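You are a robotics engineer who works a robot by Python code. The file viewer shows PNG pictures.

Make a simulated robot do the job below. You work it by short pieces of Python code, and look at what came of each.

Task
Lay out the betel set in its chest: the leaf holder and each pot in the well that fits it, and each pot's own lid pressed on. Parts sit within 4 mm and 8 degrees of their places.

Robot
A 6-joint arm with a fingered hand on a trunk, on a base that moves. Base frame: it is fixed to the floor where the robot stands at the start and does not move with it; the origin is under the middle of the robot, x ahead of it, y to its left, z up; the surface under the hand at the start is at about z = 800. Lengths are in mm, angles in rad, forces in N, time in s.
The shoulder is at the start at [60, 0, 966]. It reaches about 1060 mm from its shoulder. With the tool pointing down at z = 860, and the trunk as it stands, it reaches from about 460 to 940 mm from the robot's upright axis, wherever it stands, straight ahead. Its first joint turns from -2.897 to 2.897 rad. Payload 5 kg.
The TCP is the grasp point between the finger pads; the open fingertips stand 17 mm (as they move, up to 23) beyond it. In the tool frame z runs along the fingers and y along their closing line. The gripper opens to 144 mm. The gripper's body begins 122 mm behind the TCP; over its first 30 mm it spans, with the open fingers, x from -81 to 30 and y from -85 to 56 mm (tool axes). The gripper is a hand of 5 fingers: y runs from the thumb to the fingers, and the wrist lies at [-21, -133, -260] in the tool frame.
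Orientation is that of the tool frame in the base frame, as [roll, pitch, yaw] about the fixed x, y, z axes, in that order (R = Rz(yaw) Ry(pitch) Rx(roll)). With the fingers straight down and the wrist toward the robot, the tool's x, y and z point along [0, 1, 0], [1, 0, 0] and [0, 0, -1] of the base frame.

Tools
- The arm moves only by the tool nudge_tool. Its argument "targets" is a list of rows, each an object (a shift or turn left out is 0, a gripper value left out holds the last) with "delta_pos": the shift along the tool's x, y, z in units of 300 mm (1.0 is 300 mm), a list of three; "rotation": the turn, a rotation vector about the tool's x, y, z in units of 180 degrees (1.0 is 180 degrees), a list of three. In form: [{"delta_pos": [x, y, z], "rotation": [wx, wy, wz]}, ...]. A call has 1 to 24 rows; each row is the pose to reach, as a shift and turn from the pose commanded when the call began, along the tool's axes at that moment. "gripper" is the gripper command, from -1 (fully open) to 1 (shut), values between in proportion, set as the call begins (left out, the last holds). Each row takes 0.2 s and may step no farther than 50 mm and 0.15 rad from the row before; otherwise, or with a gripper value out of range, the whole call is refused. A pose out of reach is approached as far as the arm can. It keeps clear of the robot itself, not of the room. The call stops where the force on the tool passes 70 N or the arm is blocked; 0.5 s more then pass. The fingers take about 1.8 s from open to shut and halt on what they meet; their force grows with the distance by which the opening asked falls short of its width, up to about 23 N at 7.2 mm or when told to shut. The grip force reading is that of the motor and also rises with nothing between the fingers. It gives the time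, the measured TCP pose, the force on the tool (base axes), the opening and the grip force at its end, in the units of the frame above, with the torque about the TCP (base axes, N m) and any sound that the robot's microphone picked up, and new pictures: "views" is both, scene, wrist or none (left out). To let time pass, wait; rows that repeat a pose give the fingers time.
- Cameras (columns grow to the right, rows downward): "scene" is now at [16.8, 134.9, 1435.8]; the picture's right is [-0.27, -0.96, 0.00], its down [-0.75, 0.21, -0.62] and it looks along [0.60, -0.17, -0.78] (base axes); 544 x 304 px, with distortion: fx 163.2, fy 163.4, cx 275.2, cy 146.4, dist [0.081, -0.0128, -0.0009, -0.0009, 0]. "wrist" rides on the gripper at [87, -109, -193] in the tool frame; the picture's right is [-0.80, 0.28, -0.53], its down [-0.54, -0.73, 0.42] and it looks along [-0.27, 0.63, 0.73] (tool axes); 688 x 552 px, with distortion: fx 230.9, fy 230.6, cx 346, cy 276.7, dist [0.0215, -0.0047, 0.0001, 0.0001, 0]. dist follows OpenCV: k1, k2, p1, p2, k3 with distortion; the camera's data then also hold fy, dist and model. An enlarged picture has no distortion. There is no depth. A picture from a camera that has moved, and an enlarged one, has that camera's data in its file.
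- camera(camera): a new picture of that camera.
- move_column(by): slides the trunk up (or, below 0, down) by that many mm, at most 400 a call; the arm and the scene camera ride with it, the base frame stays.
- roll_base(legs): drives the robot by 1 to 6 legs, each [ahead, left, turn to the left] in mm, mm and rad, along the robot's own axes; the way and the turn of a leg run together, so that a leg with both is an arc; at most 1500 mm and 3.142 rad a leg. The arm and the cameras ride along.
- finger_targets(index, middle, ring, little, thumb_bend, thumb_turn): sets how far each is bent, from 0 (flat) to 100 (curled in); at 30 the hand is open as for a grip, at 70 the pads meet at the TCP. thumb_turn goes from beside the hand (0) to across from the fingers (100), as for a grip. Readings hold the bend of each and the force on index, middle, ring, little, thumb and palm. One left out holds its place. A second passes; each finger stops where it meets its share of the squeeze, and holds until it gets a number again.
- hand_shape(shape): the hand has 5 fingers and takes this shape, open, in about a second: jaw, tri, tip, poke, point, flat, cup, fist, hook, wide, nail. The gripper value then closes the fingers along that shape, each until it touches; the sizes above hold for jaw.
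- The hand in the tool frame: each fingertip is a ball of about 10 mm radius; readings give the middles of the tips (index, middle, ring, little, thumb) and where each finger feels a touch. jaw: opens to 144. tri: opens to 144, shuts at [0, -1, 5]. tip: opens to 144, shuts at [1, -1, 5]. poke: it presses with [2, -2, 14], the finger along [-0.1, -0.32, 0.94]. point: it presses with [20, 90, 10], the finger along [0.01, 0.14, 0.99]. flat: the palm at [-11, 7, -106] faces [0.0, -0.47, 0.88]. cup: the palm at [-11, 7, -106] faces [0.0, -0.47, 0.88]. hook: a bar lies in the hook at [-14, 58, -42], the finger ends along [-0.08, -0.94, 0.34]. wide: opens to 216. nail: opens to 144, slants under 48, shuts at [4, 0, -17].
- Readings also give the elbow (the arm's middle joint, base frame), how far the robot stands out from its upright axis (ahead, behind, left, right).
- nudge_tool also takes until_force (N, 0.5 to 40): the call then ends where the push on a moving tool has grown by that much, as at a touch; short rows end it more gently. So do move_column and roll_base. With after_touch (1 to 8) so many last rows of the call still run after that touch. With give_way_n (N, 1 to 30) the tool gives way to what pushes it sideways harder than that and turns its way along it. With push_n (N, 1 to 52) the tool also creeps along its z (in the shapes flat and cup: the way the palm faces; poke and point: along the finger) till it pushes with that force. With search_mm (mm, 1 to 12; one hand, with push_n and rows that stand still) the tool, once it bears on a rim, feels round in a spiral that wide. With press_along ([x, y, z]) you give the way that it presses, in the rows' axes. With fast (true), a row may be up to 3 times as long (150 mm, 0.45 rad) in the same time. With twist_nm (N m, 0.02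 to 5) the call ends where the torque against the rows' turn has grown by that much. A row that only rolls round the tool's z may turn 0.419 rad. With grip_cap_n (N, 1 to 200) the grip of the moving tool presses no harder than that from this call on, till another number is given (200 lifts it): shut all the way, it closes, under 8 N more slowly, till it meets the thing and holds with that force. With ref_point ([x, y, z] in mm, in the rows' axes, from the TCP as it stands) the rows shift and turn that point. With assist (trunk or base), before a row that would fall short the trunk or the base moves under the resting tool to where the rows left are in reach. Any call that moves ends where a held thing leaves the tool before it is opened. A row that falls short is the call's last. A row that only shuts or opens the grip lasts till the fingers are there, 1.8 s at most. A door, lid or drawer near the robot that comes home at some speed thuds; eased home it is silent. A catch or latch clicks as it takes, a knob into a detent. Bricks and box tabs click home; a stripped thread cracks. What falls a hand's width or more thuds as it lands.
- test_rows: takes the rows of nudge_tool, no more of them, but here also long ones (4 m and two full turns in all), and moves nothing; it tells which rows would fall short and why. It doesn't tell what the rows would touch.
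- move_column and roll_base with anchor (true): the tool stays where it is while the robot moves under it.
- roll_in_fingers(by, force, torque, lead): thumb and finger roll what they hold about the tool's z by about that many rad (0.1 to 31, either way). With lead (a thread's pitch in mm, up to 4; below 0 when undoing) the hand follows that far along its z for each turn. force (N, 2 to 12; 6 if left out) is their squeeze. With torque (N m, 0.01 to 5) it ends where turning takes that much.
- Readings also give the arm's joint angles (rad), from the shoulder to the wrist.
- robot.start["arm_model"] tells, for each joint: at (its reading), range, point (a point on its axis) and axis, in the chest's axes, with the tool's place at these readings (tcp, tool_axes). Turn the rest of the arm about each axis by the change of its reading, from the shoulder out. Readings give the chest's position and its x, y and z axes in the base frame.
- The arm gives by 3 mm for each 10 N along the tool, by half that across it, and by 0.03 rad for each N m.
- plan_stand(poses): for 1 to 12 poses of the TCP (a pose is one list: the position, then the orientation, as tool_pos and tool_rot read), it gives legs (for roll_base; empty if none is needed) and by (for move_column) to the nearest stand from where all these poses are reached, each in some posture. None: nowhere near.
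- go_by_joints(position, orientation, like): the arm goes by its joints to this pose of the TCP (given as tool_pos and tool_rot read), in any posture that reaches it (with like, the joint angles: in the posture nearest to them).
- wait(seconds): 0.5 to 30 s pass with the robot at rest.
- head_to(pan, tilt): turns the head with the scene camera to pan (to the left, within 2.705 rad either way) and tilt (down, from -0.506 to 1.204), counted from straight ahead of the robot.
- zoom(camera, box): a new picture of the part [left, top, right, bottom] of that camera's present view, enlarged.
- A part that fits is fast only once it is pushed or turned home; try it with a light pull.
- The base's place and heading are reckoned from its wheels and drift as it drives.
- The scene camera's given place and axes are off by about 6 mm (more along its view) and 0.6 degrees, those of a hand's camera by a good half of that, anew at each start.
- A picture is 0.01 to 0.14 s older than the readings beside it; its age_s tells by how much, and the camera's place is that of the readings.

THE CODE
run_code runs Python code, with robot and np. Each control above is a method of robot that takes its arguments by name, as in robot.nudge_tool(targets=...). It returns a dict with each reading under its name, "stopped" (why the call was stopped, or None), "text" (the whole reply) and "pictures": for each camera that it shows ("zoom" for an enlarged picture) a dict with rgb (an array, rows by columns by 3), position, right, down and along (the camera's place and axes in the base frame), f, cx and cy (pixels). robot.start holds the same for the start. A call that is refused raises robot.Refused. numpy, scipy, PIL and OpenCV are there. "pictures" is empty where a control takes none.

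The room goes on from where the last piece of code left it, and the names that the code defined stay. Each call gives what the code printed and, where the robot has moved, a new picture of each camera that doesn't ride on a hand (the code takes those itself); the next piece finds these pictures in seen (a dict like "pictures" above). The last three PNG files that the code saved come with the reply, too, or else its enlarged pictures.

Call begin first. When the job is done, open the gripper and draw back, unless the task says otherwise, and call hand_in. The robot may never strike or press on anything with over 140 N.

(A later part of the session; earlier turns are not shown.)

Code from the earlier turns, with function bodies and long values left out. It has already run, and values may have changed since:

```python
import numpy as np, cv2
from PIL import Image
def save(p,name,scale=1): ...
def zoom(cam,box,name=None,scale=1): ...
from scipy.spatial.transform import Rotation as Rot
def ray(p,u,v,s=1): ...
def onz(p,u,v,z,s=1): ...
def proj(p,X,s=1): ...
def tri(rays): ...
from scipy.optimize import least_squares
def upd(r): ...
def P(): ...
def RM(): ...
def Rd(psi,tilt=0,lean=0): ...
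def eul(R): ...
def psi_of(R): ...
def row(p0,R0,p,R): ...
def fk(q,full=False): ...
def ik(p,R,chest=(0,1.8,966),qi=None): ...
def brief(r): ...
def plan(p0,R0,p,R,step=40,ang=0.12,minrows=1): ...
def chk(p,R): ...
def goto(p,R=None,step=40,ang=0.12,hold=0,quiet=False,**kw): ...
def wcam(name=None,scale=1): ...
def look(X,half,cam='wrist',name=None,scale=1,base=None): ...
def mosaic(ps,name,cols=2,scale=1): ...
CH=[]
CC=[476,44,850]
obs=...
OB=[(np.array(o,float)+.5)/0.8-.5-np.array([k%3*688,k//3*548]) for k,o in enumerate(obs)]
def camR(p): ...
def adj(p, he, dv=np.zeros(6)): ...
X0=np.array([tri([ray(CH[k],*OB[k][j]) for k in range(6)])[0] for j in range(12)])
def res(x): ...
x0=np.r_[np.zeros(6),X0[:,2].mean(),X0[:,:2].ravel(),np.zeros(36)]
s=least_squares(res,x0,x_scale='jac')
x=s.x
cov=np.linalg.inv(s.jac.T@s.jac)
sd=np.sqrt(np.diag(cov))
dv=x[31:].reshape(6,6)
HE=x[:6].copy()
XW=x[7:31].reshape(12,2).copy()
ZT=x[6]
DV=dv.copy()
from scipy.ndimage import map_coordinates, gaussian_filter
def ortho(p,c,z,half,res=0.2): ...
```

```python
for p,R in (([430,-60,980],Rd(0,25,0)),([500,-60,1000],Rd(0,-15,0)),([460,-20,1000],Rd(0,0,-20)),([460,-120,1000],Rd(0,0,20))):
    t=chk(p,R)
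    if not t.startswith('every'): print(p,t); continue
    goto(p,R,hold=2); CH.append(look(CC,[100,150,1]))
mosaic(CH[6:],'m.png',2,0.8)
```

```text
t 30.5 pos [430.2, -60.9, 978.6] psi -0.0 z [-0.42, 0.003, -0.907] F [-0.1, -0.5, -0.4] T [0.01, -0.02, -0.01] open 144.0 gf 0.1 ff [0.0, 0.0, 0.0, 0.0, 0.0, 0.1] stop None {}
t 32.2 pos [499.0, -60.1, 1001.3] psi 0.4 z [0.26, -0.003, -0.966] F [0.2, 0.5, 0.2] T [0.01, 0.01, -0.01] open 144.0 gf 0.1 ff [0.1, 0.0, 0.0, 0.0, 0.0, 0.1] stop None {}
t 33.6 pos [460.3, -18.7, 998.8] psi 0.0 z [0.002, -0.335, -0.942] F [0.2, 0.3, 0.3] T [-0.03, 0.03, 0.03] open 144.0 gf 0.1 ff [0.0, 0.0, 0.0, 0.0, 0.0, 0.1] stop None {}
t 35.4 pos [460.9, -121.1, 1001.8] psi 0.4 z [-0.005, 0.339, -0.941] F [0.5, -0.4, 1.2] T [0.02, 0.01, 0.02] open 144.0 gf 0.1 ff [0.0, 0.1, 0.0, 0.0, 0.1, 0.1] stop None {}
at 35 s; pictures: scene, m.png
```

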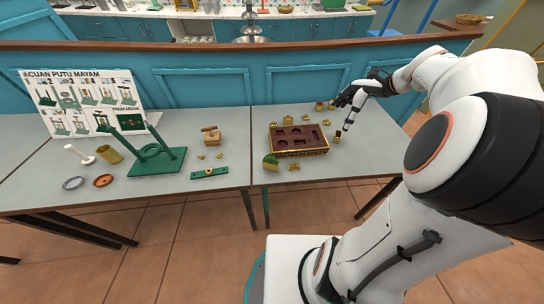

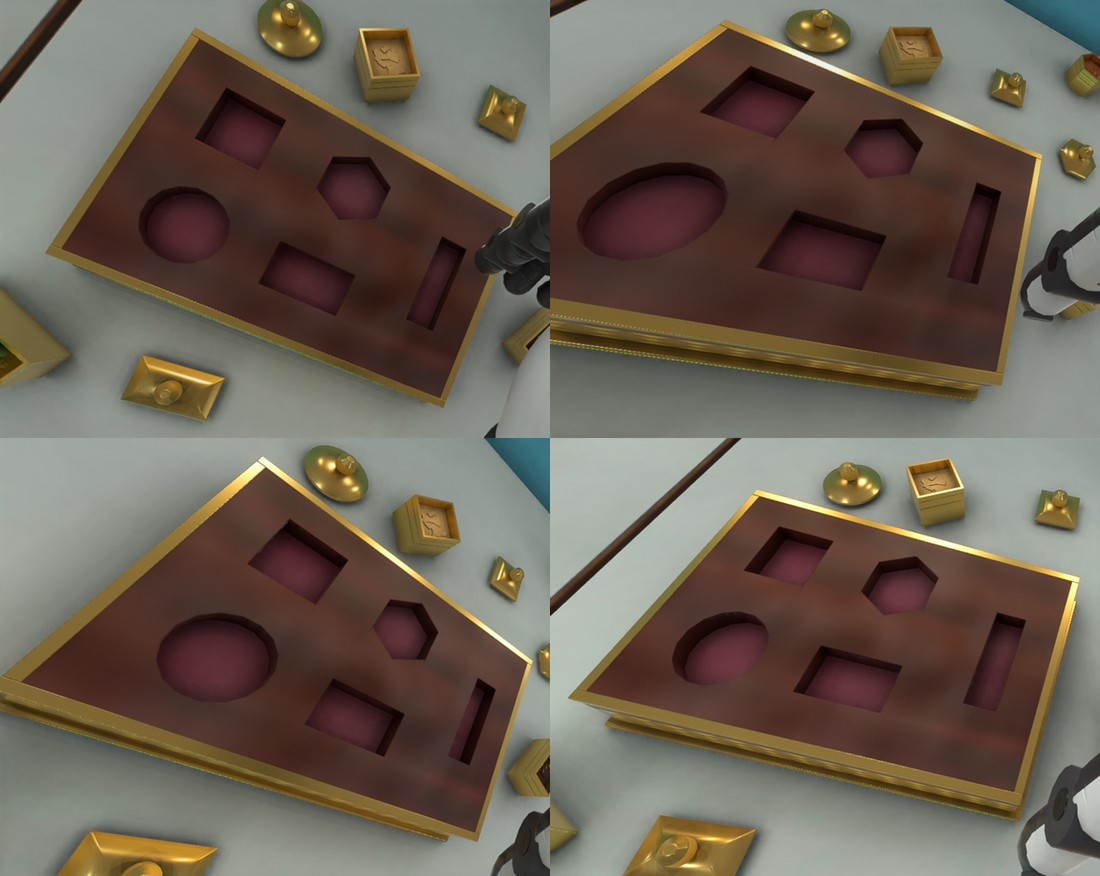

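```python
def r2(a): a=np.radians(a); return np.array([[np.cos(a),-np.sin(a)],[np.sin(a),np.cos(a)]])
def outline(kind,d,n=8):
    # returns points and outward normals in the local frame
    Pn=[];Nn=[]
    if kind=='round':
        a=np.linspace(0,2*np.pi,4*n,endpoint=False);Nn=np.c_[np.cos(a),np.sin(a)];return Nn*d[0]/2,Nn
    if kind=='rect': V=np.array([[1,1],[-1,1],[-1,-1],[1,-1]])*np.array(d[:2])/2
    if kind=='hex': a=np.radians(np.arange(6)*60);V=np.c_[np.cos(a),np.sin(a)]*d[0]/np.sqrt(3)
    for i in range(len(V)):
        a,b=V[i],V[(i+1)%len(V)];t=np.linspace(.15,.85,n)[:,None];e=(b-a)/np.linalg.norm(b-a)
        Pn.append(a+t*(b-a));Nn.append(np.tile([e[1],-e[0]],(n,1)))
    return np.concatenate(Pn),np.concatenate(Nn)
def shape3(kind,d,c,th,z,n=8):
    p,nn=outline(kind,d,n);R=r2(th)
    return np.c_[p@R.T+np.array(c[:2]),np.full(len(p),z)],np.c_[nn@R.T,np.zeros(len(p))]
def edges(p,X,N,rad,minstr=2.0,sign=0):
    # search along the image normal; returns uv, normal, ok
    if 'sm' not in p: p['sm']=gaussian_filter(p['rgb'].astype(np.float32),(0.8,0.8,0))
    T=np.cross([0,0,1.],N) if N.shape[1]==3 else None
    uv=proj(p,X);t=proj(p,X+T*0.5)-uv;t/=np.linalg.norm(t,axis=1)[:,None];n=np.c_[t[:,1],-t[:,0]]
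    n*=np.sign(((proj(p,X+N*0.5)-uv)*n).sum(1))[:,None]
    ss=np.arange(-rad,rad+.01,.25);prof=0
    for k in (-2,-1,0,1,2):
        q=uv[:,None]+ss[None,:,None]*n[:,None]+k*t[:,None]
        prof=prof+np.stack([map_coordinates(p['sm'][...,c],[q[...,1],q[...,0]],order=1,mode='nearest') for c in range(3)],-1)/5
    d=(prof[:,4:]-prof[:,:-4]);g=np.linalg.norm(d,axis=2)
    if sign: g=g*(np.sign(d.sum(2))==sign)
    j=g.argmax(1);st=g.max(1);H,Wd=p['rgb'].shape[:2]
    ok=(st>minstr)&(j>0)&(j<g.shape[1]-1)&(uv[:,0]>4)&(uv[:,0]<Wd-5)&(uv[:,1]>4)&(uv[:,1]<H-5)
    return uv+ss[2:-2][j][:,None]*n,n,ok
kinds=[('sq','rect'),('rect','rect'),('leaf','rect'),('hex','hex'),('round','round'),('rim','rect')]
m0=np.array([7.3,857, 506.7,130.7,43.5,43.5, 440.1,35.3,33,58, 490.4,-49.5,74,23, 517.3,45.3,48.4,0, 428.5,120.5,52,0, 478,45,166.5,267, 0.])
def chestpts(m):
    Xs=[];Ns=[]
    for i,(nm,k) in enumerate(kinds):
        w=m[2+4*i:6+4*i];X,N=shape3(k,w[2:],w[:2],m[0],m[1]+(m[-1] if nm=='rim' else 0),16 if nm=='rim' else 7);Xs.append(X);Ns.append(N)
    return np.concatenate(Xs),np.concatenate(Ns)
def chestfit(views,m,he,dv,rads=(7,5,3,2.5)):
    nv=len(views);nm=len(m)
    for rad in rads:
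        X,N=chestpts(m);E=[edges(adj(views[k],he,dv[k]),X,N,rad) for k in range(nv)]
        def res(x):
            X,_=chestpts(x[:nm]);he=x[nm:nm+6];dv=x[nm+6:].reshape(nv,6)
            r=np.concatenate([((proj(adj(views[k],he,dv[k]),X)-E[k][0])*E[k][1]).sum(1)[E[k][2]] for k in range(nv)])/0.7
            r=np.sign(r)*np.sqrt(np.log1p(r**2))
            return np.r_[r,he[:3]/3,he[3:]/0.006,(dv[:,:3]/0.6).ravel(),(dv[:,3:]/0.002).ravel(),x[17],x[21],x[nm-1]/1]
        s=least_squares(res,np.r_[m,he,dv.ravel()],x_scale='jac',max_nfev=15);x=s.x
        m=x[:nm];he=x[nm:nm+6];dv=x[nm+6:].reshape(nv,6)
        sd=np.sqrt(np.diag(np.linalg.inv(s.jac.T@s.jac)))
        print(rad,'n',len(s.fun),'rms %.2f'%np.sqrt(np.mean(s.fun**2)),'z %.1f +- %.1f'%(m[1],sd[1]),he[:3],he[3:]*1e3)
    return m,he,dv,sd
for p in CH: p['sm']=gaussian_filter(p['rgb'].astype(np.float32),(0.8,0.8,0))
M,HE,DV,sd=chestfit(CH,m0,HE,np.r_[DV,np.zeros((4,6))],rads=(9,7,5,3,2.5))
print(M[:2],M[2:-1].reshape(-1,4),M[-1]);print(DV*np.array([1,1,1,1e3,1e3,1e3]));print(sd[:4],sd[27:30],sd[30:33]*1e3)
```

```text
9 n 2224 rms 0.52 z 851.1 +- 1.2 [-1.1 -1.3  6.7] [ 3.  -1.7  2.4]
7 n 2223 rms 0.44 z 851.2 +- 1.2 [-1.1 -1.4  6.7] [ 2.7 -1.7  2.8]
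5 n 2218 rms 0.38 z 851.2 +- 1.2 [-1.1 -1.3  6.7] [ 3.  -1.7  2.6]
3 n 2220 rms 0.38 z 851.1 +- 1.2 [-1.1 -1.3  6.7] [ 2.8 -1.7  2.9]
2.5 n 2221 rms 0.38 z 851.3 +- 1.2 [-1.1 -1.3  6.7] [ 3.  -1.8  2.6]
[  7.4 851.3] [[506.2 130.6  44.1  44. ]
 [439.8  34.9  34.2  58.4]
 [490.3 -49.7  74.1  24.1]
 [517.4  45.   49.1  -0. ]
 [428.6 120.5  52.5  -0. ]
 [478.1  43.9 166.9 267.3]] 0.3724819842844917
[[-0.3 -0.2  0.9  0.2  0.4  0.3]
 [-0.   0.3 -0.1  0.6 -0.3 -0.1]
 [-0.2  0.4  0.2  1.   0.6  1.5]
 [ 0.2  0.2  0.2 -1.3 -0.1  0.2]
 [ 0.2  0.1 -0.7  0.5 -0.9  0.3]
 [-0.7 -0.2 -0.1  0.1  1.2 -1.3]
 [-0.1  0.4  0.3  0.1 -0.9 -0.4]
 [ 0.5 -0.1 -0.4 -0.8  1.2  0. ]
 [ 0.1 -0.5 -0.   0.1 -0.5 -0.9]
 [ 0.3 -0.4 -0.2 -0.5 -0.1  0.3]]
[0.2 1.2 0.5 0.7] [0.8 0.6 1.3] [1.6 1.5 2.1]
at 35 s; pictures: none, as the robot has not moved
```

```python
def lk(X,half,**k):
    p=look(X,half,**k); q=adj(p,HE); q['raw']=p; return q
OBJ={'sq':[630,82,825],'hex':[770,-122,825],'round':[786,-206,825],'rect':[498,-166,825],'leaf':[310,178,845],
 'Lround':[616,165,812],'Lsq':[680,-28,812],'Lhex':[633,-145,812],'Lrect':[324,72,812]}
V={k:[] for k in OBJ}
def snap(names):
    b=robot.camera(camera='wrist')['pictures']['wrist']
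    for n in names:
        V[n].append(lk(OBJ[n],(45 if n=='leaf' else 32),base=b))
for p,R,ns in (([520,-260,950],Rd(10),['rect','Lhex','hex','round','Lsq']),([700,-300,960],Rd(20),['rect','Lhex','hex','round','Lsq']),([700,-160,960],Rd(-45),['Lhex','hex','round','Lsq']),([600,-130,960],Rd(-80),['rect','Lhex','hex','Lsq','sq'])):
    t=chk(p,R)
    if not t.startswith('every'): print(p,t); continue
    goto(p,R,hold=2); snap(ns)
mosaic(V['rect']+V['round'],'m1.png',3,0.8);mosaic(V['hex']+V['Lhex'],'m2.png',4,0.65);mosaic(V['Lsq']+V['sq'],'m3.png',3,0.8)
```

```text
t 37.3 pos [519.7, -258.1, 949.2] psi 9.6 z [0.0, 0.002, -1.0] F [-0.5, 0.4, 0.0] T [0.03, 0.05, 0.02] open 144.0 gf 0.0 ff [0.0, 0.1, 0.0, 0.0, 0.0, 0.1] stop None {}
[700, -300, 960] would fall short: row 5 (row 5: the arm is stretched; short by 21.0 mm and 0.017 rad; the last pose is in reach with the trunk moved by 100.0 mm; with assist the robot looks for a place from which the rows are in reach)
fingertips at the last pose, as now bent (base frame): [[772.0, -265.0, 955.0], [781.0, -289.0, 954.0], [790.0, -310.0, 960.0], [795.0, -332.0, 987.0], [621.0, -330.0, 957.0]]
t 40.2 pos [699.0, -163.5, 959.0] psi -44.8 z [-0.003, 0.002, -1.0] F [-0.1, 0.0, -0.3] T [-0.02, 0.0, 0.01] open 144.0 gf 0.0 ff [0.1, 0.1, 0.1, 0.0, 0.0, 0.1] stop None {}
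t 41.9 pos [600.0, -129.3, 960.0] psi -80.2 z [0.006, -0.007, -1.0] F [0.2, -0.1, 0.0] T [0.03, -0.02, 0.01] open 144.0 gf 0.1 ff [0.0, 0.0, 0.0, 0.0, 0.0, 0.0] stop None {}
at 42 s; pictures: scene, m1.png, m2.png, m3.png
```

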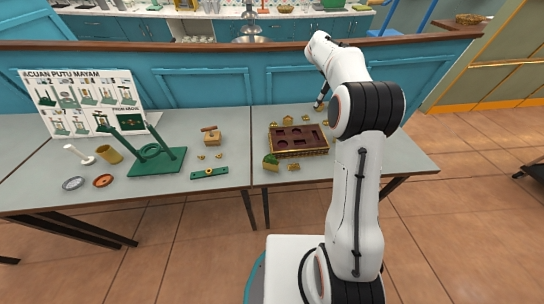

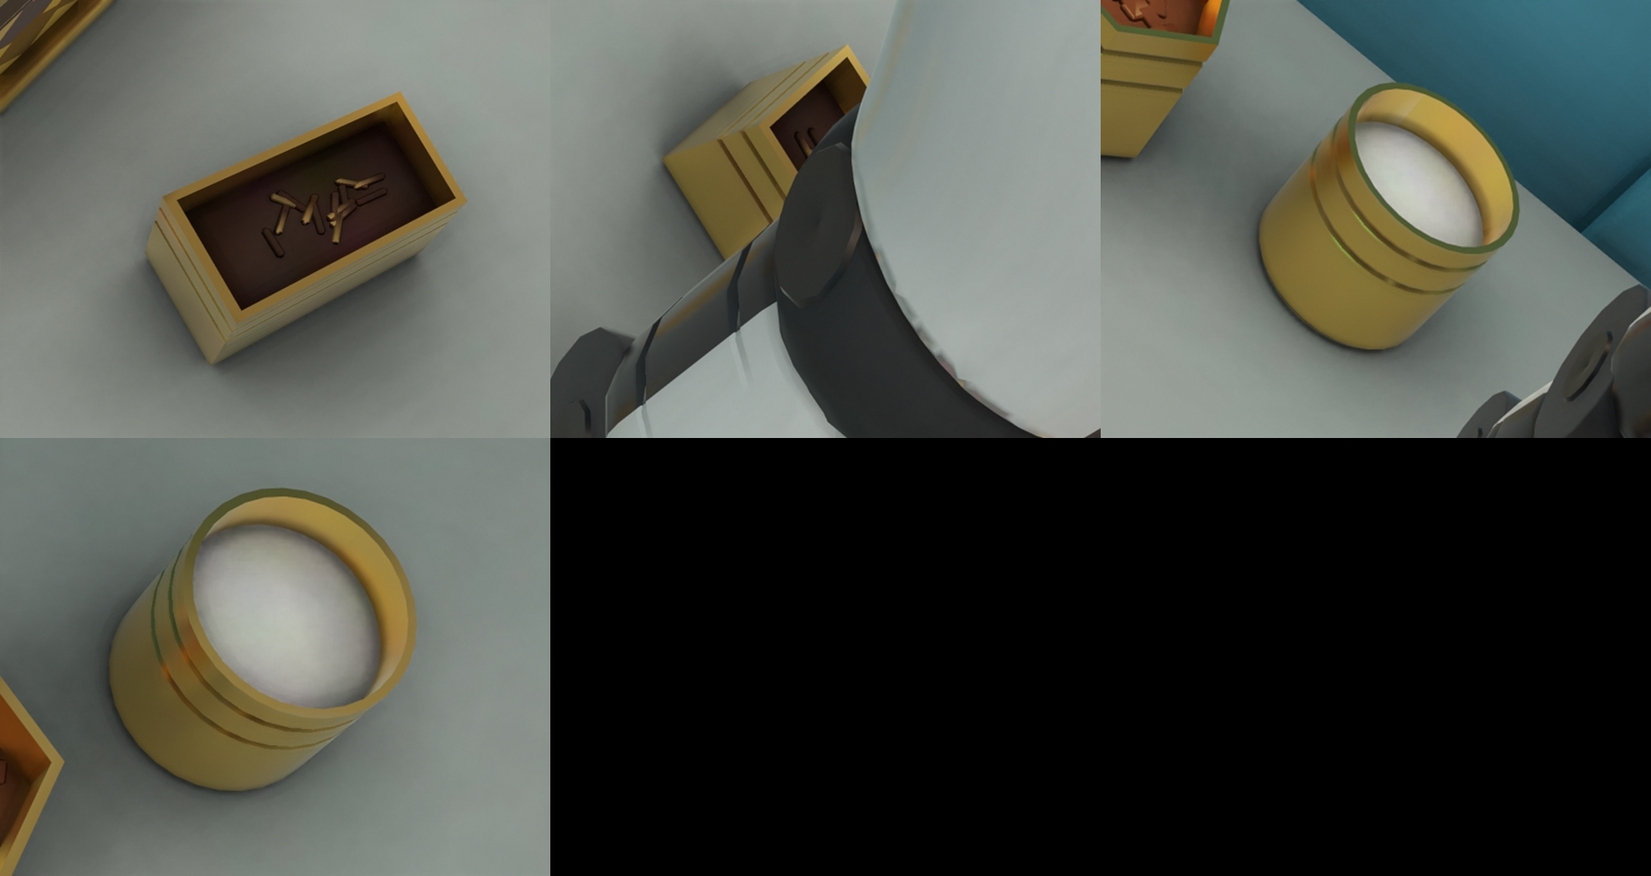

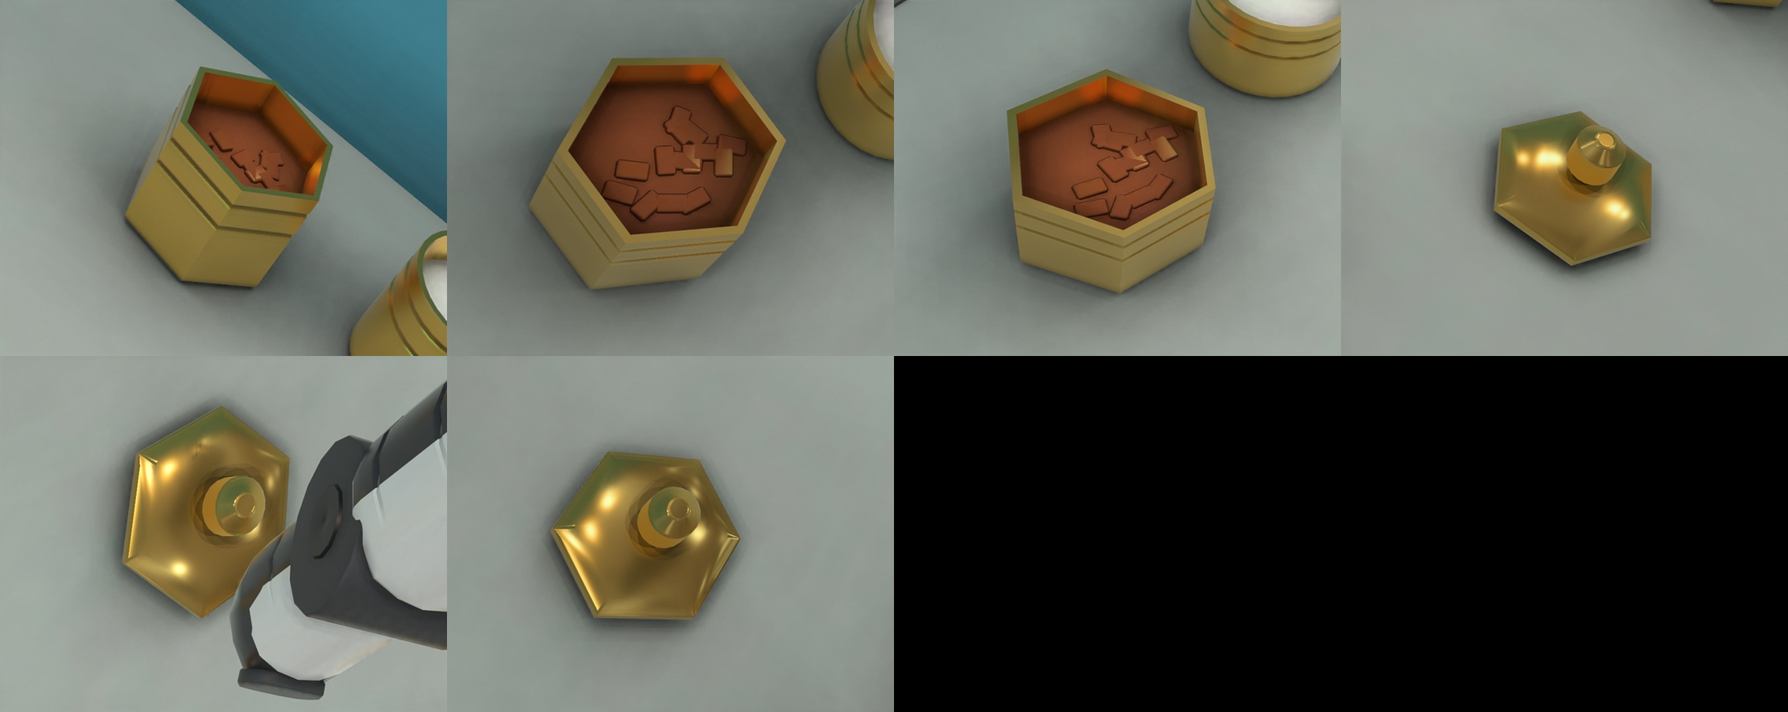

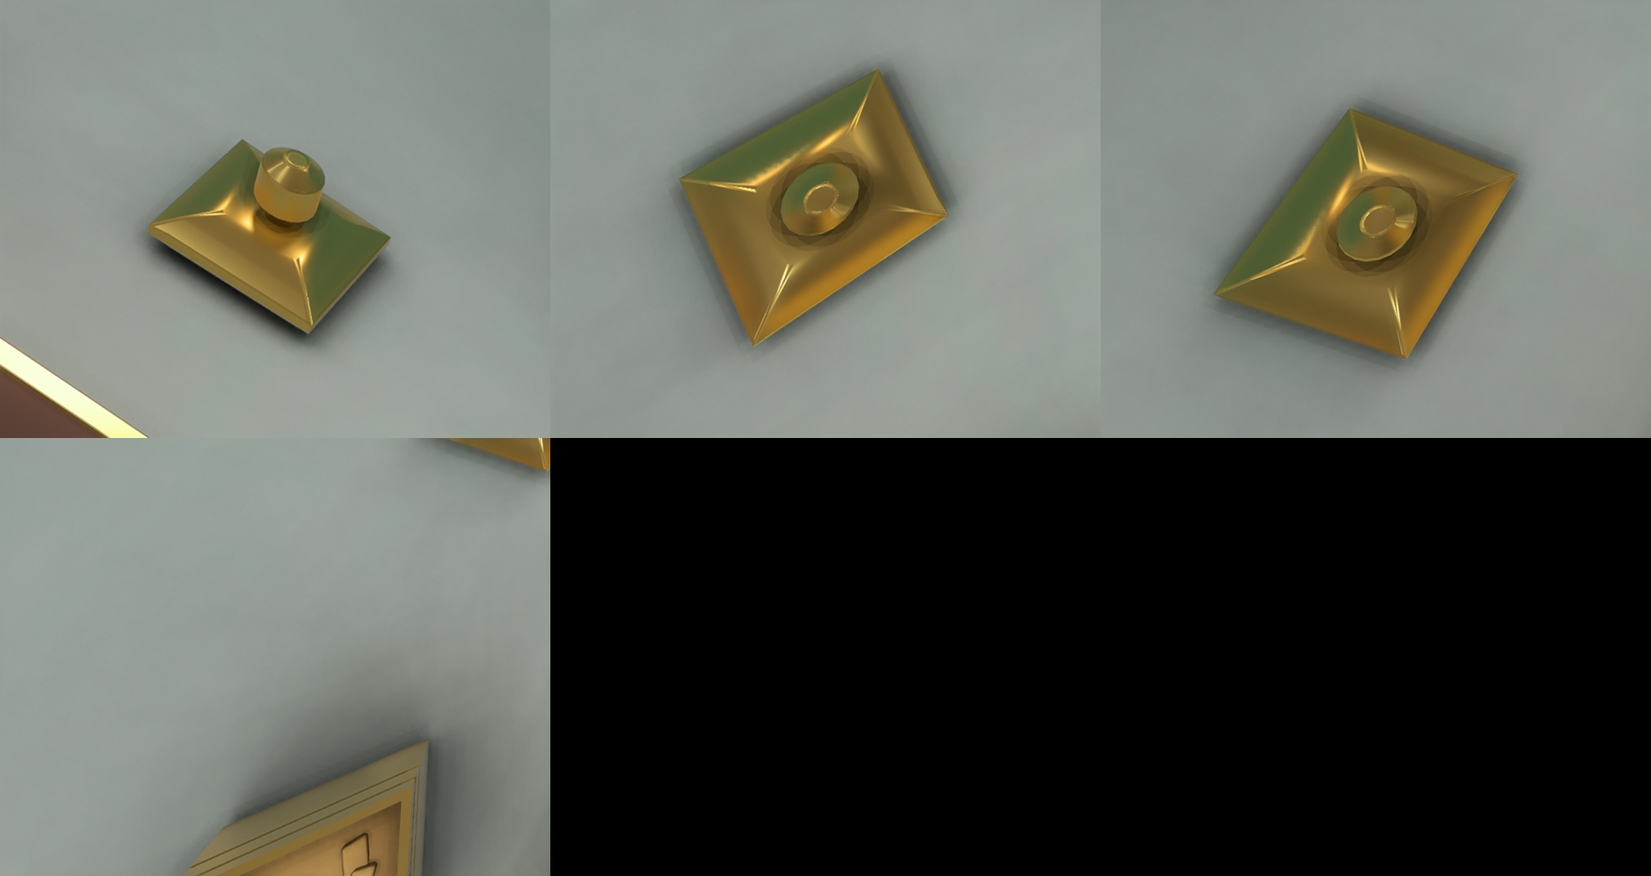

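```python
for p,R,ns in (([560,-30,980],Rd(-80),['sq','Lround']),([620,20,980],Rd(0),['sq','Lround','Lsq']),([420,-220,980],Rd(-20),['rect','Lrect']),([350,-40,990],Rd(0),['leaf','Lrect','sq','Lround']),([380,100,1000],Rd(50),['leaf','Lrect']),([250,90,1000],Rd(-70),['leaf','Lrect'])):
    t=chk(p,R)
    if not t.startswith('every'): print(p,t); continue
    goto(p,R,hold=2); snap(ns)
mosaic(V['sq'][1:]+V['Lround'],'m1.png',3,0.8);mosaic(V['leaf']+V['rect'][2:],'m2.png',3,0.8);mosaic(V['Lrect']+V['Lsq'][3:],'m3.png',3,0.8)
```

```text
t 43.2 pos [561.4, -27.6, 980.1] psi -80.1 z [-0.004, 0.002, -1.0] F [0.1, 0.3, 0.5] T [-0.03, 0.02, 0.03] open 144.0 gf 0.1 ff [0.0, 0.0, 0.1, 0.0, 0.0, 0.0] stop None {}
t 46.3 pos [618.7, 19.2, 980.5] psi 0.2 z [0.001, -0.003, -1.0] F [0.2, -0.3, -0.8] T [0.0, -0.03, 0.01] open 144.0 gf 0.0 ff [0.0, 0.0, 0.1, 0.0, 0.0, 0.0] stop None {}
t 48.4 pos [418.7, -218.5, 978.5] psi -20.2 z [0.002, 0.008, -1.0] F [-0.5, 0.0, 0.2] T [0.0, -0.02, 0.0] open 144.0 gf 0.1 ff [0.1, 0.1, 0.0, 0.1, 0.0, 0.0] stop None {}
t 50.5 pos [351.6, -40.4, 991.6] psi 0.1 z [-0.004, -0.003, -1.0] F [0.3, 0.1, -0.2] T [0.02, 0.03, -0.03] open 144.0 gf 0.0 ff [0.0, 0.0, 0.0, 0.0, 0.0, 0.0] stop None {}
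t 52.6 pos [380.1, 100.4, 998.8] psi 50.2 z [0.005, -0.005, -1.0] F [-0.8, -0.2, -0.3] T [0.05, -0.03, 0.01] open 144.0 gf 0.0 ff [0.0, 0.0, 0.0, 0.0, 0.1, 0.0] stop None {}
t 57.0 pos [249.4, 89.6, 999.8] psi -70.4 z [-0.002, 0.001, -1.0] F [0.1, -0.5, -0.8] T [-0.03, 0.03, 0.01] open 144.0 gf 0.0 ff [0.0, 0.0, 0.1, 0.1, 0.0, 0.0] stop None {}
at 57 s; pictures: scene, m1.png, m2.png, m3.png
```

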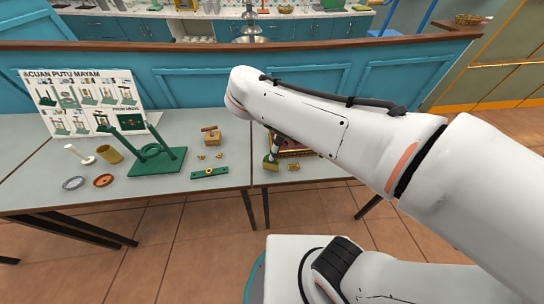

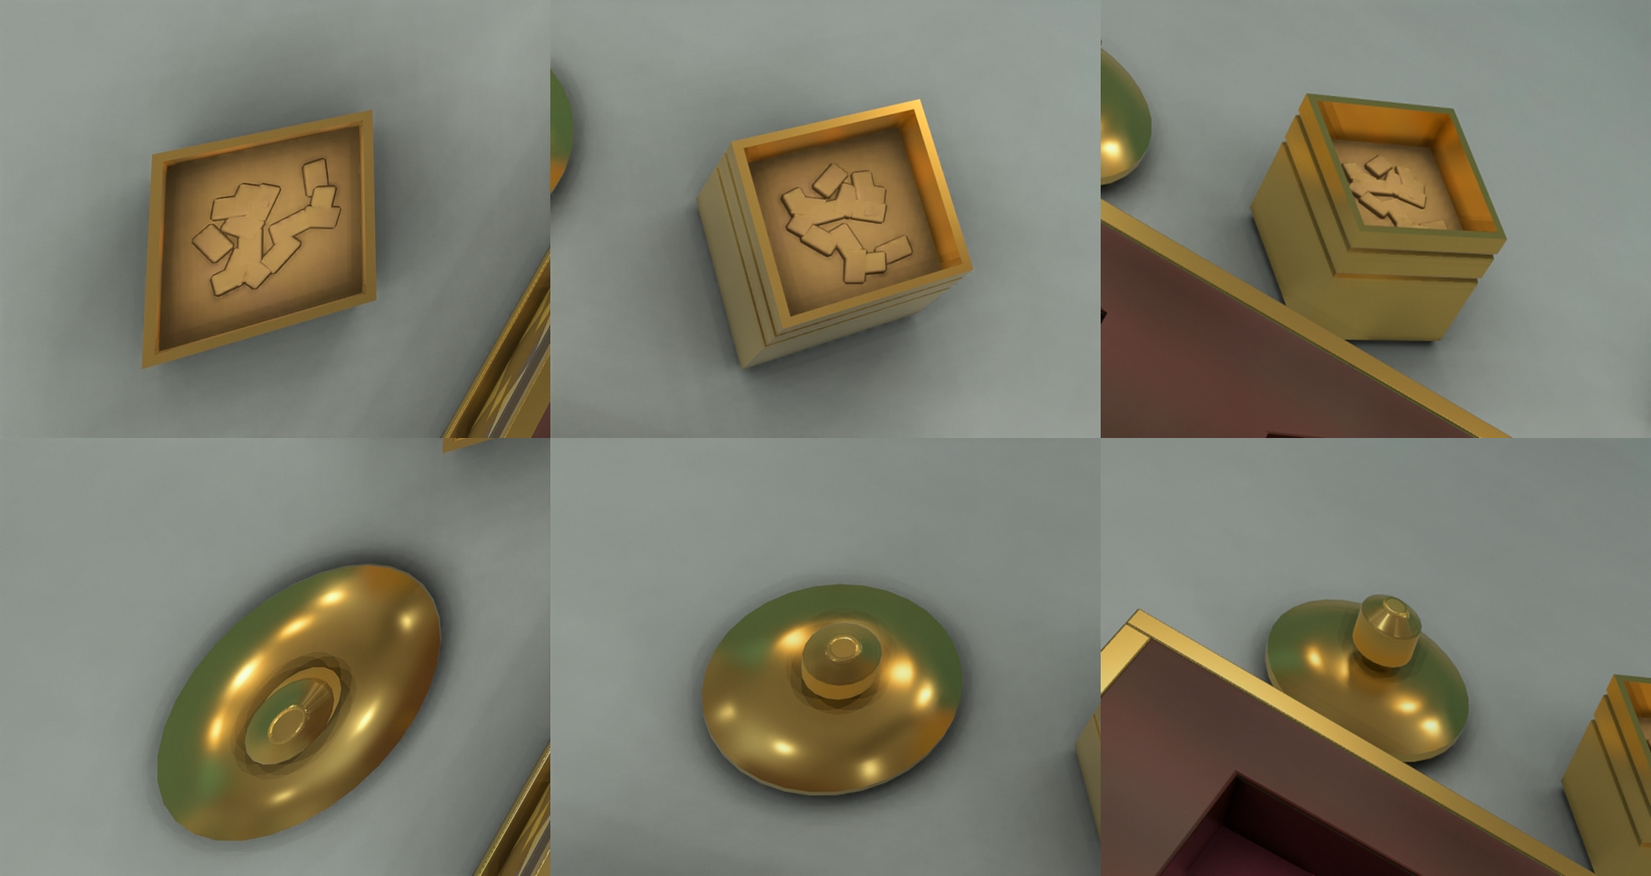

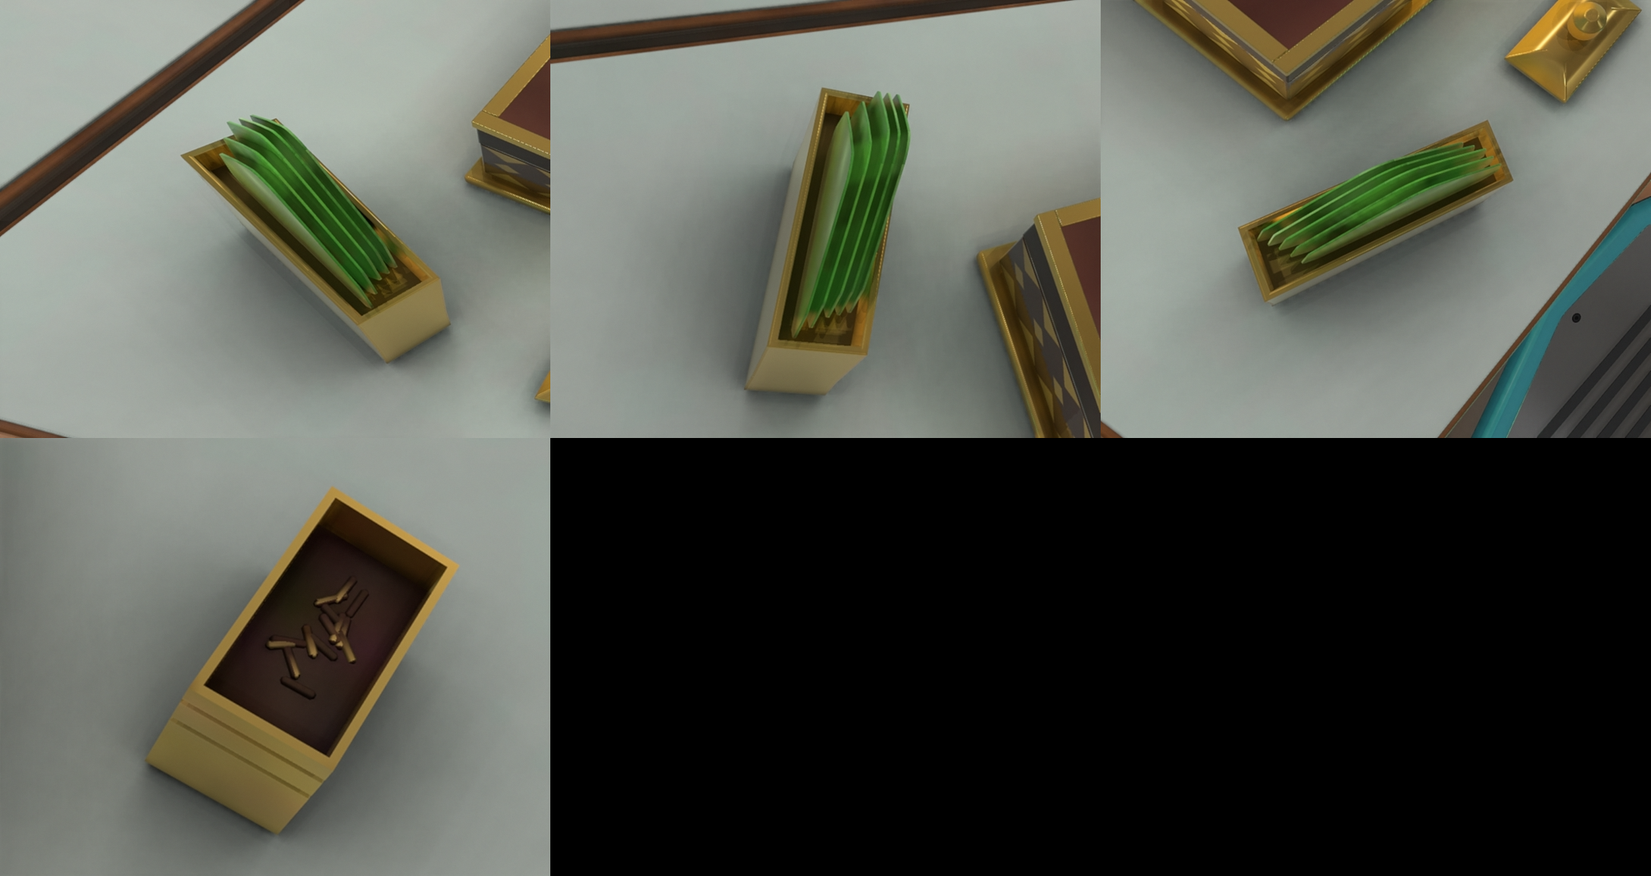

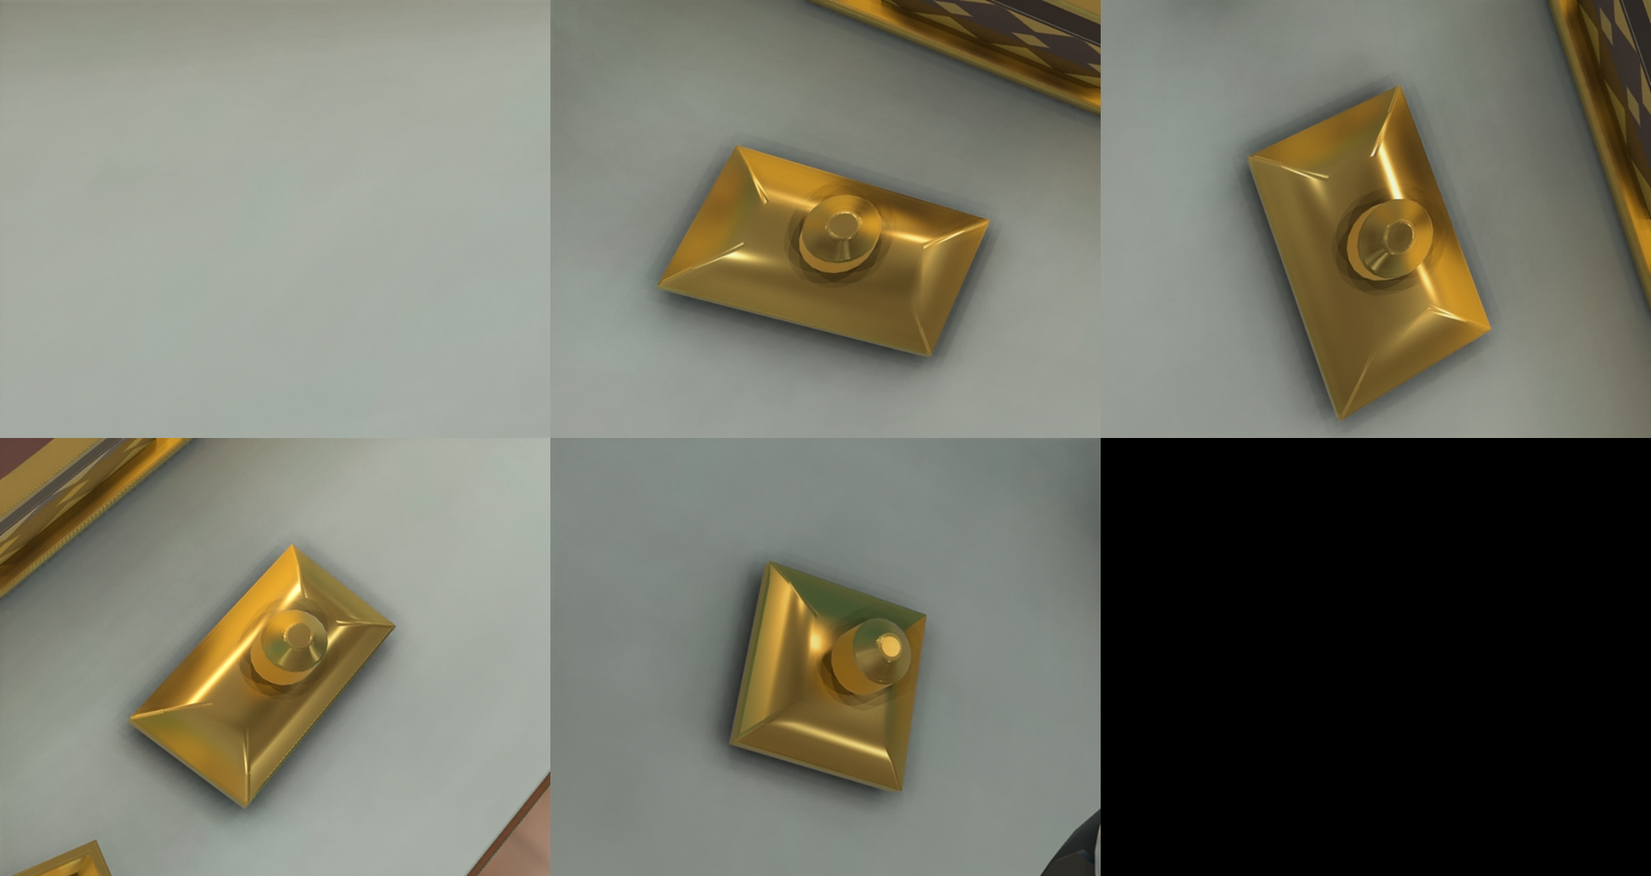

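```python
def tile(pts,k,cols,s):
    return (np.array(pts,float)+.5)/s-.5-np.array([k%cols*688,k//cols*548])
def verts(kind,d,c,th,z):
    if kind=='rect': Vv=np.array([[1,1],[-1,1],[-1,-1],[1,-1]])*np.array(d[:2])/2
    if kind=='hex': a=np.radians(np.arange(6)*60);Vv=np.c_[np.cos(a),np.sin(a)]*d[0]/np.sqrt(3)
    if kind=='round': a=np.radians(np.arange(720)*.5);Vv=np.c_[np.cos(a),np.sin(a)]*d[0]/2
    return np.c_[Vv@r2(th).T+np.array(c[:2]),np.full(len(Vv),z)]
def fitv(kind,x0,data,name=''):
    # x: cx,cy,th,d0,d1,ztop,zbot ; data: (view, top pts, bottom pts)
    x0=np.array(x0,float)
    def res(x):
        r=[];sh=x[7:].reshape(-1,2)
        for k,(p,tp,bt) in enumerate(data):
            for pts,z in ((tp,x[5]),(bt,x[6])):
                if len(pts)==0: continue
                uv=proj(p,verts(kind,x[3:5],x[:2]+sh[k],x[2],z))
                for q in pts:
                    e=uv-q;j=np.argmin((e**2).sum(1));r+=list(e[j]/1.5)
        return np.r_[r,x[7:]/0.6,(x[:7]-x0)/100]
    s=least_squares(res,np.r_[x0,np.zeros(2*len(data))],diff_step=1e-5)
    print(name,s.x[:7],'rms %.2f'%np.sqrt(np.mean(s.fun**2)),s.x[7:]);return s.x[:7]
F={}
F['sq']=fitv('rect',[630,82,45,41,41,846,800],[(V['sq'][1],tile([(153,154),(373,109),(377,299),(141,368)],0,3,.8),[]),
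 (V['sq'][2],tile([(732,142),(920,98),(973,269),(781,330)],1,3,.8),tile([(699,203),(743,368)],1,3,.8)),
 (V['sq'][3],tile([(1307,93),(1454,108),(1507,238),(1361,230)],2,3,.8),tile([(1251,211),(1441,341)],2,3,.8))],'sq')
F['rect']=fitv('rect',[498,-166,-22,55,31,846,800],[(V['rect'][0],tile([(164,196),(400,92),(467,201),(237,321)],0,3,.8),tile([(146,255),(214,365)],0,3,.8)),
 (V['rect'][1],tile([(848,44),(758,124)],1,3,.8),tile([(664,160)],1,3,.8)),
 (V['rect'][2],tile([(333,486),(459,566),(332,769),(192,686)],3,3,.8),tile([(146,761),(277,835)],3,3,.8))],'rect')
F['leaf']=fitv('rect',[310,178,73,71,21,850,800],[(V['leaf'][0],tile([(181,154),(440,279),(358,324)],0,3,.8),tile([(387,363),(450,324)],0,3,.8)),
 (V['leaf'][1],tile([(822,88),(909,103),(867,353),(769,346)],1,3,.8),tile([(745,389),(826,394)],1,3,.8)),
 (V['leaf'][2],tile([(1238,228),(1488,120),(1513,181),(1266,302)],2,3,.8),[])],'leaf')
F['hex']=fitv('hex',[770,-122,10,46,0,846,800],[(V['hex'][0],tile([(200,67),(276,80),(333,146),(319,200),(238,191),(180,121)],0,4,.65),tile([(125,216),(181,281),(257,287)],0,4,.65)),
 (V['hex'][1],tile([(612,58),(723,58),(786,141),(743,232),(621,242),(560,149)],1,4,.65),tile([(529,206),(591,290),(702,279)],1,4,.65)),
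 (V['hex'][2],tile([(1007,110),(1106,69),(1205,106),(1215,190),(1125,238),(1014,199)],2,4,.65),tile([(1019,259),(1119,294),(1203,247)],2,4,.65))],'hex')
F['round']=fitv('round',[786,-206,0,49,0,846,800],[(V['round'][0],tile([(1398,83),(1349,125),(1519,208),(1480,253),(1460,108),(1400,222)],2,3,.8),tile([(1259,240),(1370,350),(1300,315)],2,3,.8)),
 (V['round'][1],tile([(280,488),(416,622),(186,580),(322,718),(370,526),(220,668)],3,3,.8),tile([(109,670),(235,791),(150,755)],3,3,.8))],'round')
F['Lsq']=fitv('rect',[680,-28,10,41,41,808,800],[(V['Lsq'][0],tile([(242,139),(391,237),(312,325),(149,226)],0,3,.8),[]),(V['Lsq'][1],tile([(879,68),(948,215),(753,347),(679,179)],1,3,.8),[]),(V['Lsq'][2],tile([(1350,108),(1518,174),(1407,359),(1214,294)],2,3,.8),[]),(V['Lsq'][3],tile([(770,561),(927,615),(903,788),(735,740)],4,3,.8),[])],'Lsq')
F['Lrect']=fitv('rect',[324,72,-83,55,31,808,800],[(V['Lrect'][1],tile([(738,145),(991,220),(931,354),(658,285)],1,3,.8),[]),(V['Lrect'][2],tile([(1400,85),(1492,328),(1341,420),(1250,156)],2,3,.8),[]),(V['Lrect'][3],tile([(293,544),(396,626),(247,805),(131,717)],3,3,.8),[])],'Lrect')
F['Lhex']=fitv('hex',[633,-145,0,46,0,808,800],[(V['Lhex'][0],tile([(1502,128),(1581,111),(1652,164),(1651,234),(1573,260),(1495,205)],3,4,.65),[]),(V['Lhex'][1],tile([(222,406),(289,457),(203,616),(128,560),(139,455)],4,4,.65),[]),(V['Lhex'][2],tile([(609,451),(700,459),(740,537),(695,616),(597,614),(553,529)],5,4,.65),[])],'Lhex')
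F['Lround']=fitv('round',[616,165,0,49,0,808,800],[(V['Lround'][0],tile([(157,765),(225,841),(441,635),(375,566),(250,620),(360,778)],3,3,.8),[]),(V['Lround'][1],tile([(702,700),(840,584),(963,678),(822,792)],4,3,.8),[]),(V['Lround'][2],tile([(1469,702),(1320,600),(1268,640)],5,3,.8),[])],'Lround')
def trip(n,lst): 
    X,e=tri([ray(V[n][i],*tile([uv],k,c,s)[0]) for i,uv,k,c,s in lst]);print(n,'knob top',X,np.round(e,1));return X
K={}
K['Lsq']=trip('Lsq',[(0,(295,158),0,3,.8),(1,(820,198),1,3,.8),(2,(1378,220),2,3,.8),(3,(890,646),4,3,.8)])
K['Lrect']=trip('Lrect',[(1,(842,224),1,3,.8),(2,(1399,237),2,3,.8),(3,(298,636),3,3,.8)])
K['Lhex']=trip('Lhex',[(0,(1605,138),3,4,.65),(1,(245,504),4,4,.65),(2,(679,510),5,4,.65)])
K['Lround']=trip('Lround',[(0,(287,723),3,3,.8),(1,(843,649),4,3,.8),(2,(1395,606),5,3,.8)])
```

```text
sq [633.8  83.   45.9  41.9  42.1 844.9 800.4] rms 0.97 [ 0.3  0.5 -0.3 -1.   0.   0.5]
rect [ 505.7 -170.8  -20.8   55.7   31.6  846.2  802.1] rms 0.82 [-0.   0.7  0.4 -0.5 -0.4 -0.2]
leaf [315.7 175.1  73.   73.9  23.1 860.3 806. ] rms 0.94 [-0.8  0.2  0.8 -0.3  0.   0. ]
hex [ 773.9 -122.1   20.2   47.2   -0.   845.4  801.7] rms 1.26 [-0.5  0.8  0.6 -0.5 -0.2 -0.3]
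round [ 792.1 -206.2    3.4   50.3   -0.   845.5  801.3] rms 0.47 [-0.4  0.8  0.4 -0.8]
Lsq [683.6 -28.4  12.1  42.8  43.  808.3 800. ] rms 0.55 [-0.7  0.6  0.5  0.1 -0.  -0.2  0.2 -0.4]
Lrect [325.5  70.1 -79.3  56.8  32.8 808.8 800. ] rms 0.42 [-0.8  0.2  0.7 -0.2  0.1  0. ]
Lhex [ 634.3 -144.9   -0.7   46.     0.   803.5  800. ] rms 23.14 [ 0.1 -0.1  0.3 -0.  -0.4  0.1]
Lround [617.7 165.3  -0.1  51.7  -0.  806.4 800. ] rms 1.02 [ 0.2  0.7 -0.2 -1.  -0.   0.4]
Lsq knob top [683.7 -28.2 834.4] [1.3 0.8 0.5 0.5]
Lrect knob top [325.5  70.3 834.2] [1.  0.7 0.4]
Lhex knob top [ 641.  -146.2  834.2] [1.1 0.9 0.3]
Lround knob top [618.1 165.4 831.8] [0.6 1.2 0.7]
at 57 s; pictures: none, as the robot has not moved
```

```python
dat=[(V['Lhex'][0],tile([(1502,128),(1581,111),(1652,164),(1651,234),(1573,260),(1495,205)],3,4,.65),[]),(V['Lhex'][1],tile([(222,406),(289,457),(203,616),(128,560),(139,455)],4,4,.65),[]),(V['Lhex'][2],tile([(609,451),(700,459),(740,537),(695,616),(597,614),(553,529)],5,4,.65),[])]
for th in (5,25,45): F['Lhex']=fitv('hex',[641,-146,th,47,0,808,800],dat,'Lhex')
# well depth: ortho of bottom
def vortho(p,c,half,zr,res=0.1):
    # vertical plane through c facing the camera
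    d=np.array(c[:2])-p['position'][:2];d/=np.linalg.norm(d);t=np.array([d[1],-d[0]])
    U,Z=np.meshgrid(np.arange(-half,half,res),np.arange(zr[1],zr[0],-res))
    uv=proj(p,np.c_[c[0]+U.ravel()*t[0],c[1]+U.ravel()*t[1],Z.ravel()]).astype(np.float32)
    return cv2.remap(p['rgb'],uv[:,0].reshape(U.shape),uv[:,1].reshape(U.shape),cv2.INTER_CUBIC)
def draw(p,polys,scale=1):
    im=cv2.resize(p['rgb'],None,fx=scale,fy=scale,interpolation=cv2.INTER_CUBIC).copy()
    for X,col in polys:
        uv=proj(p,X,scale)
        cv2.polylines(im,[np.round(uv*16).astype(np.int32)],True,col,1,cv2.LINE_AA,4)
    return im
WELL={n:(k,M[4+4*i:6+4*i].copy(),M[2+4*i:4+4*i].copy()) for i,(n,k) in enumerate(kinds)}
TH=M[0];ZT=M[1]
p=adj(CH[5],HE,DV[5])
Image.fromarray(draw(p,[(verts(k,d,c,TH,ZT-18),(0,255,0)) for k,d,c in list(WELL.values())[:5]],2)).save('m1.png')
ims=[]
for n,i in (('Lsq',0),('Lround',2),('Lhex',0)):
    c=K[n];ims.append(draw(V[n][i],[(verts('round',[15],c,0,c[2]-4),(0,255,0)),(verts('round',[15],c,0,c[2]-14),(255,0,0))],2)[250:900,350:1000])
mosaic(ims,'m2.png',3)
```

```text
Lhex [ 642.8 -144.3    6.7   46.3    0.   805.8  800. ] rms 21.79 [ 4.  -7.8 -5.7  3.3  1.7  4.5]
Lhex [ 640.9 -146.7   35.4   47.7   -0.   807.9  800. ] rms 0.95 [-0.6  1.   0.5 -0.6  0.1 -0.4]
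Lhex [ 640.9 -146.7   35.4   47.7   -0.   807.9  800. ] rms 0.95 [-0.6  1.   0.5 -0.6  0.1 -0.4]
at 57 s; pictures: m1.png, m2.png
```

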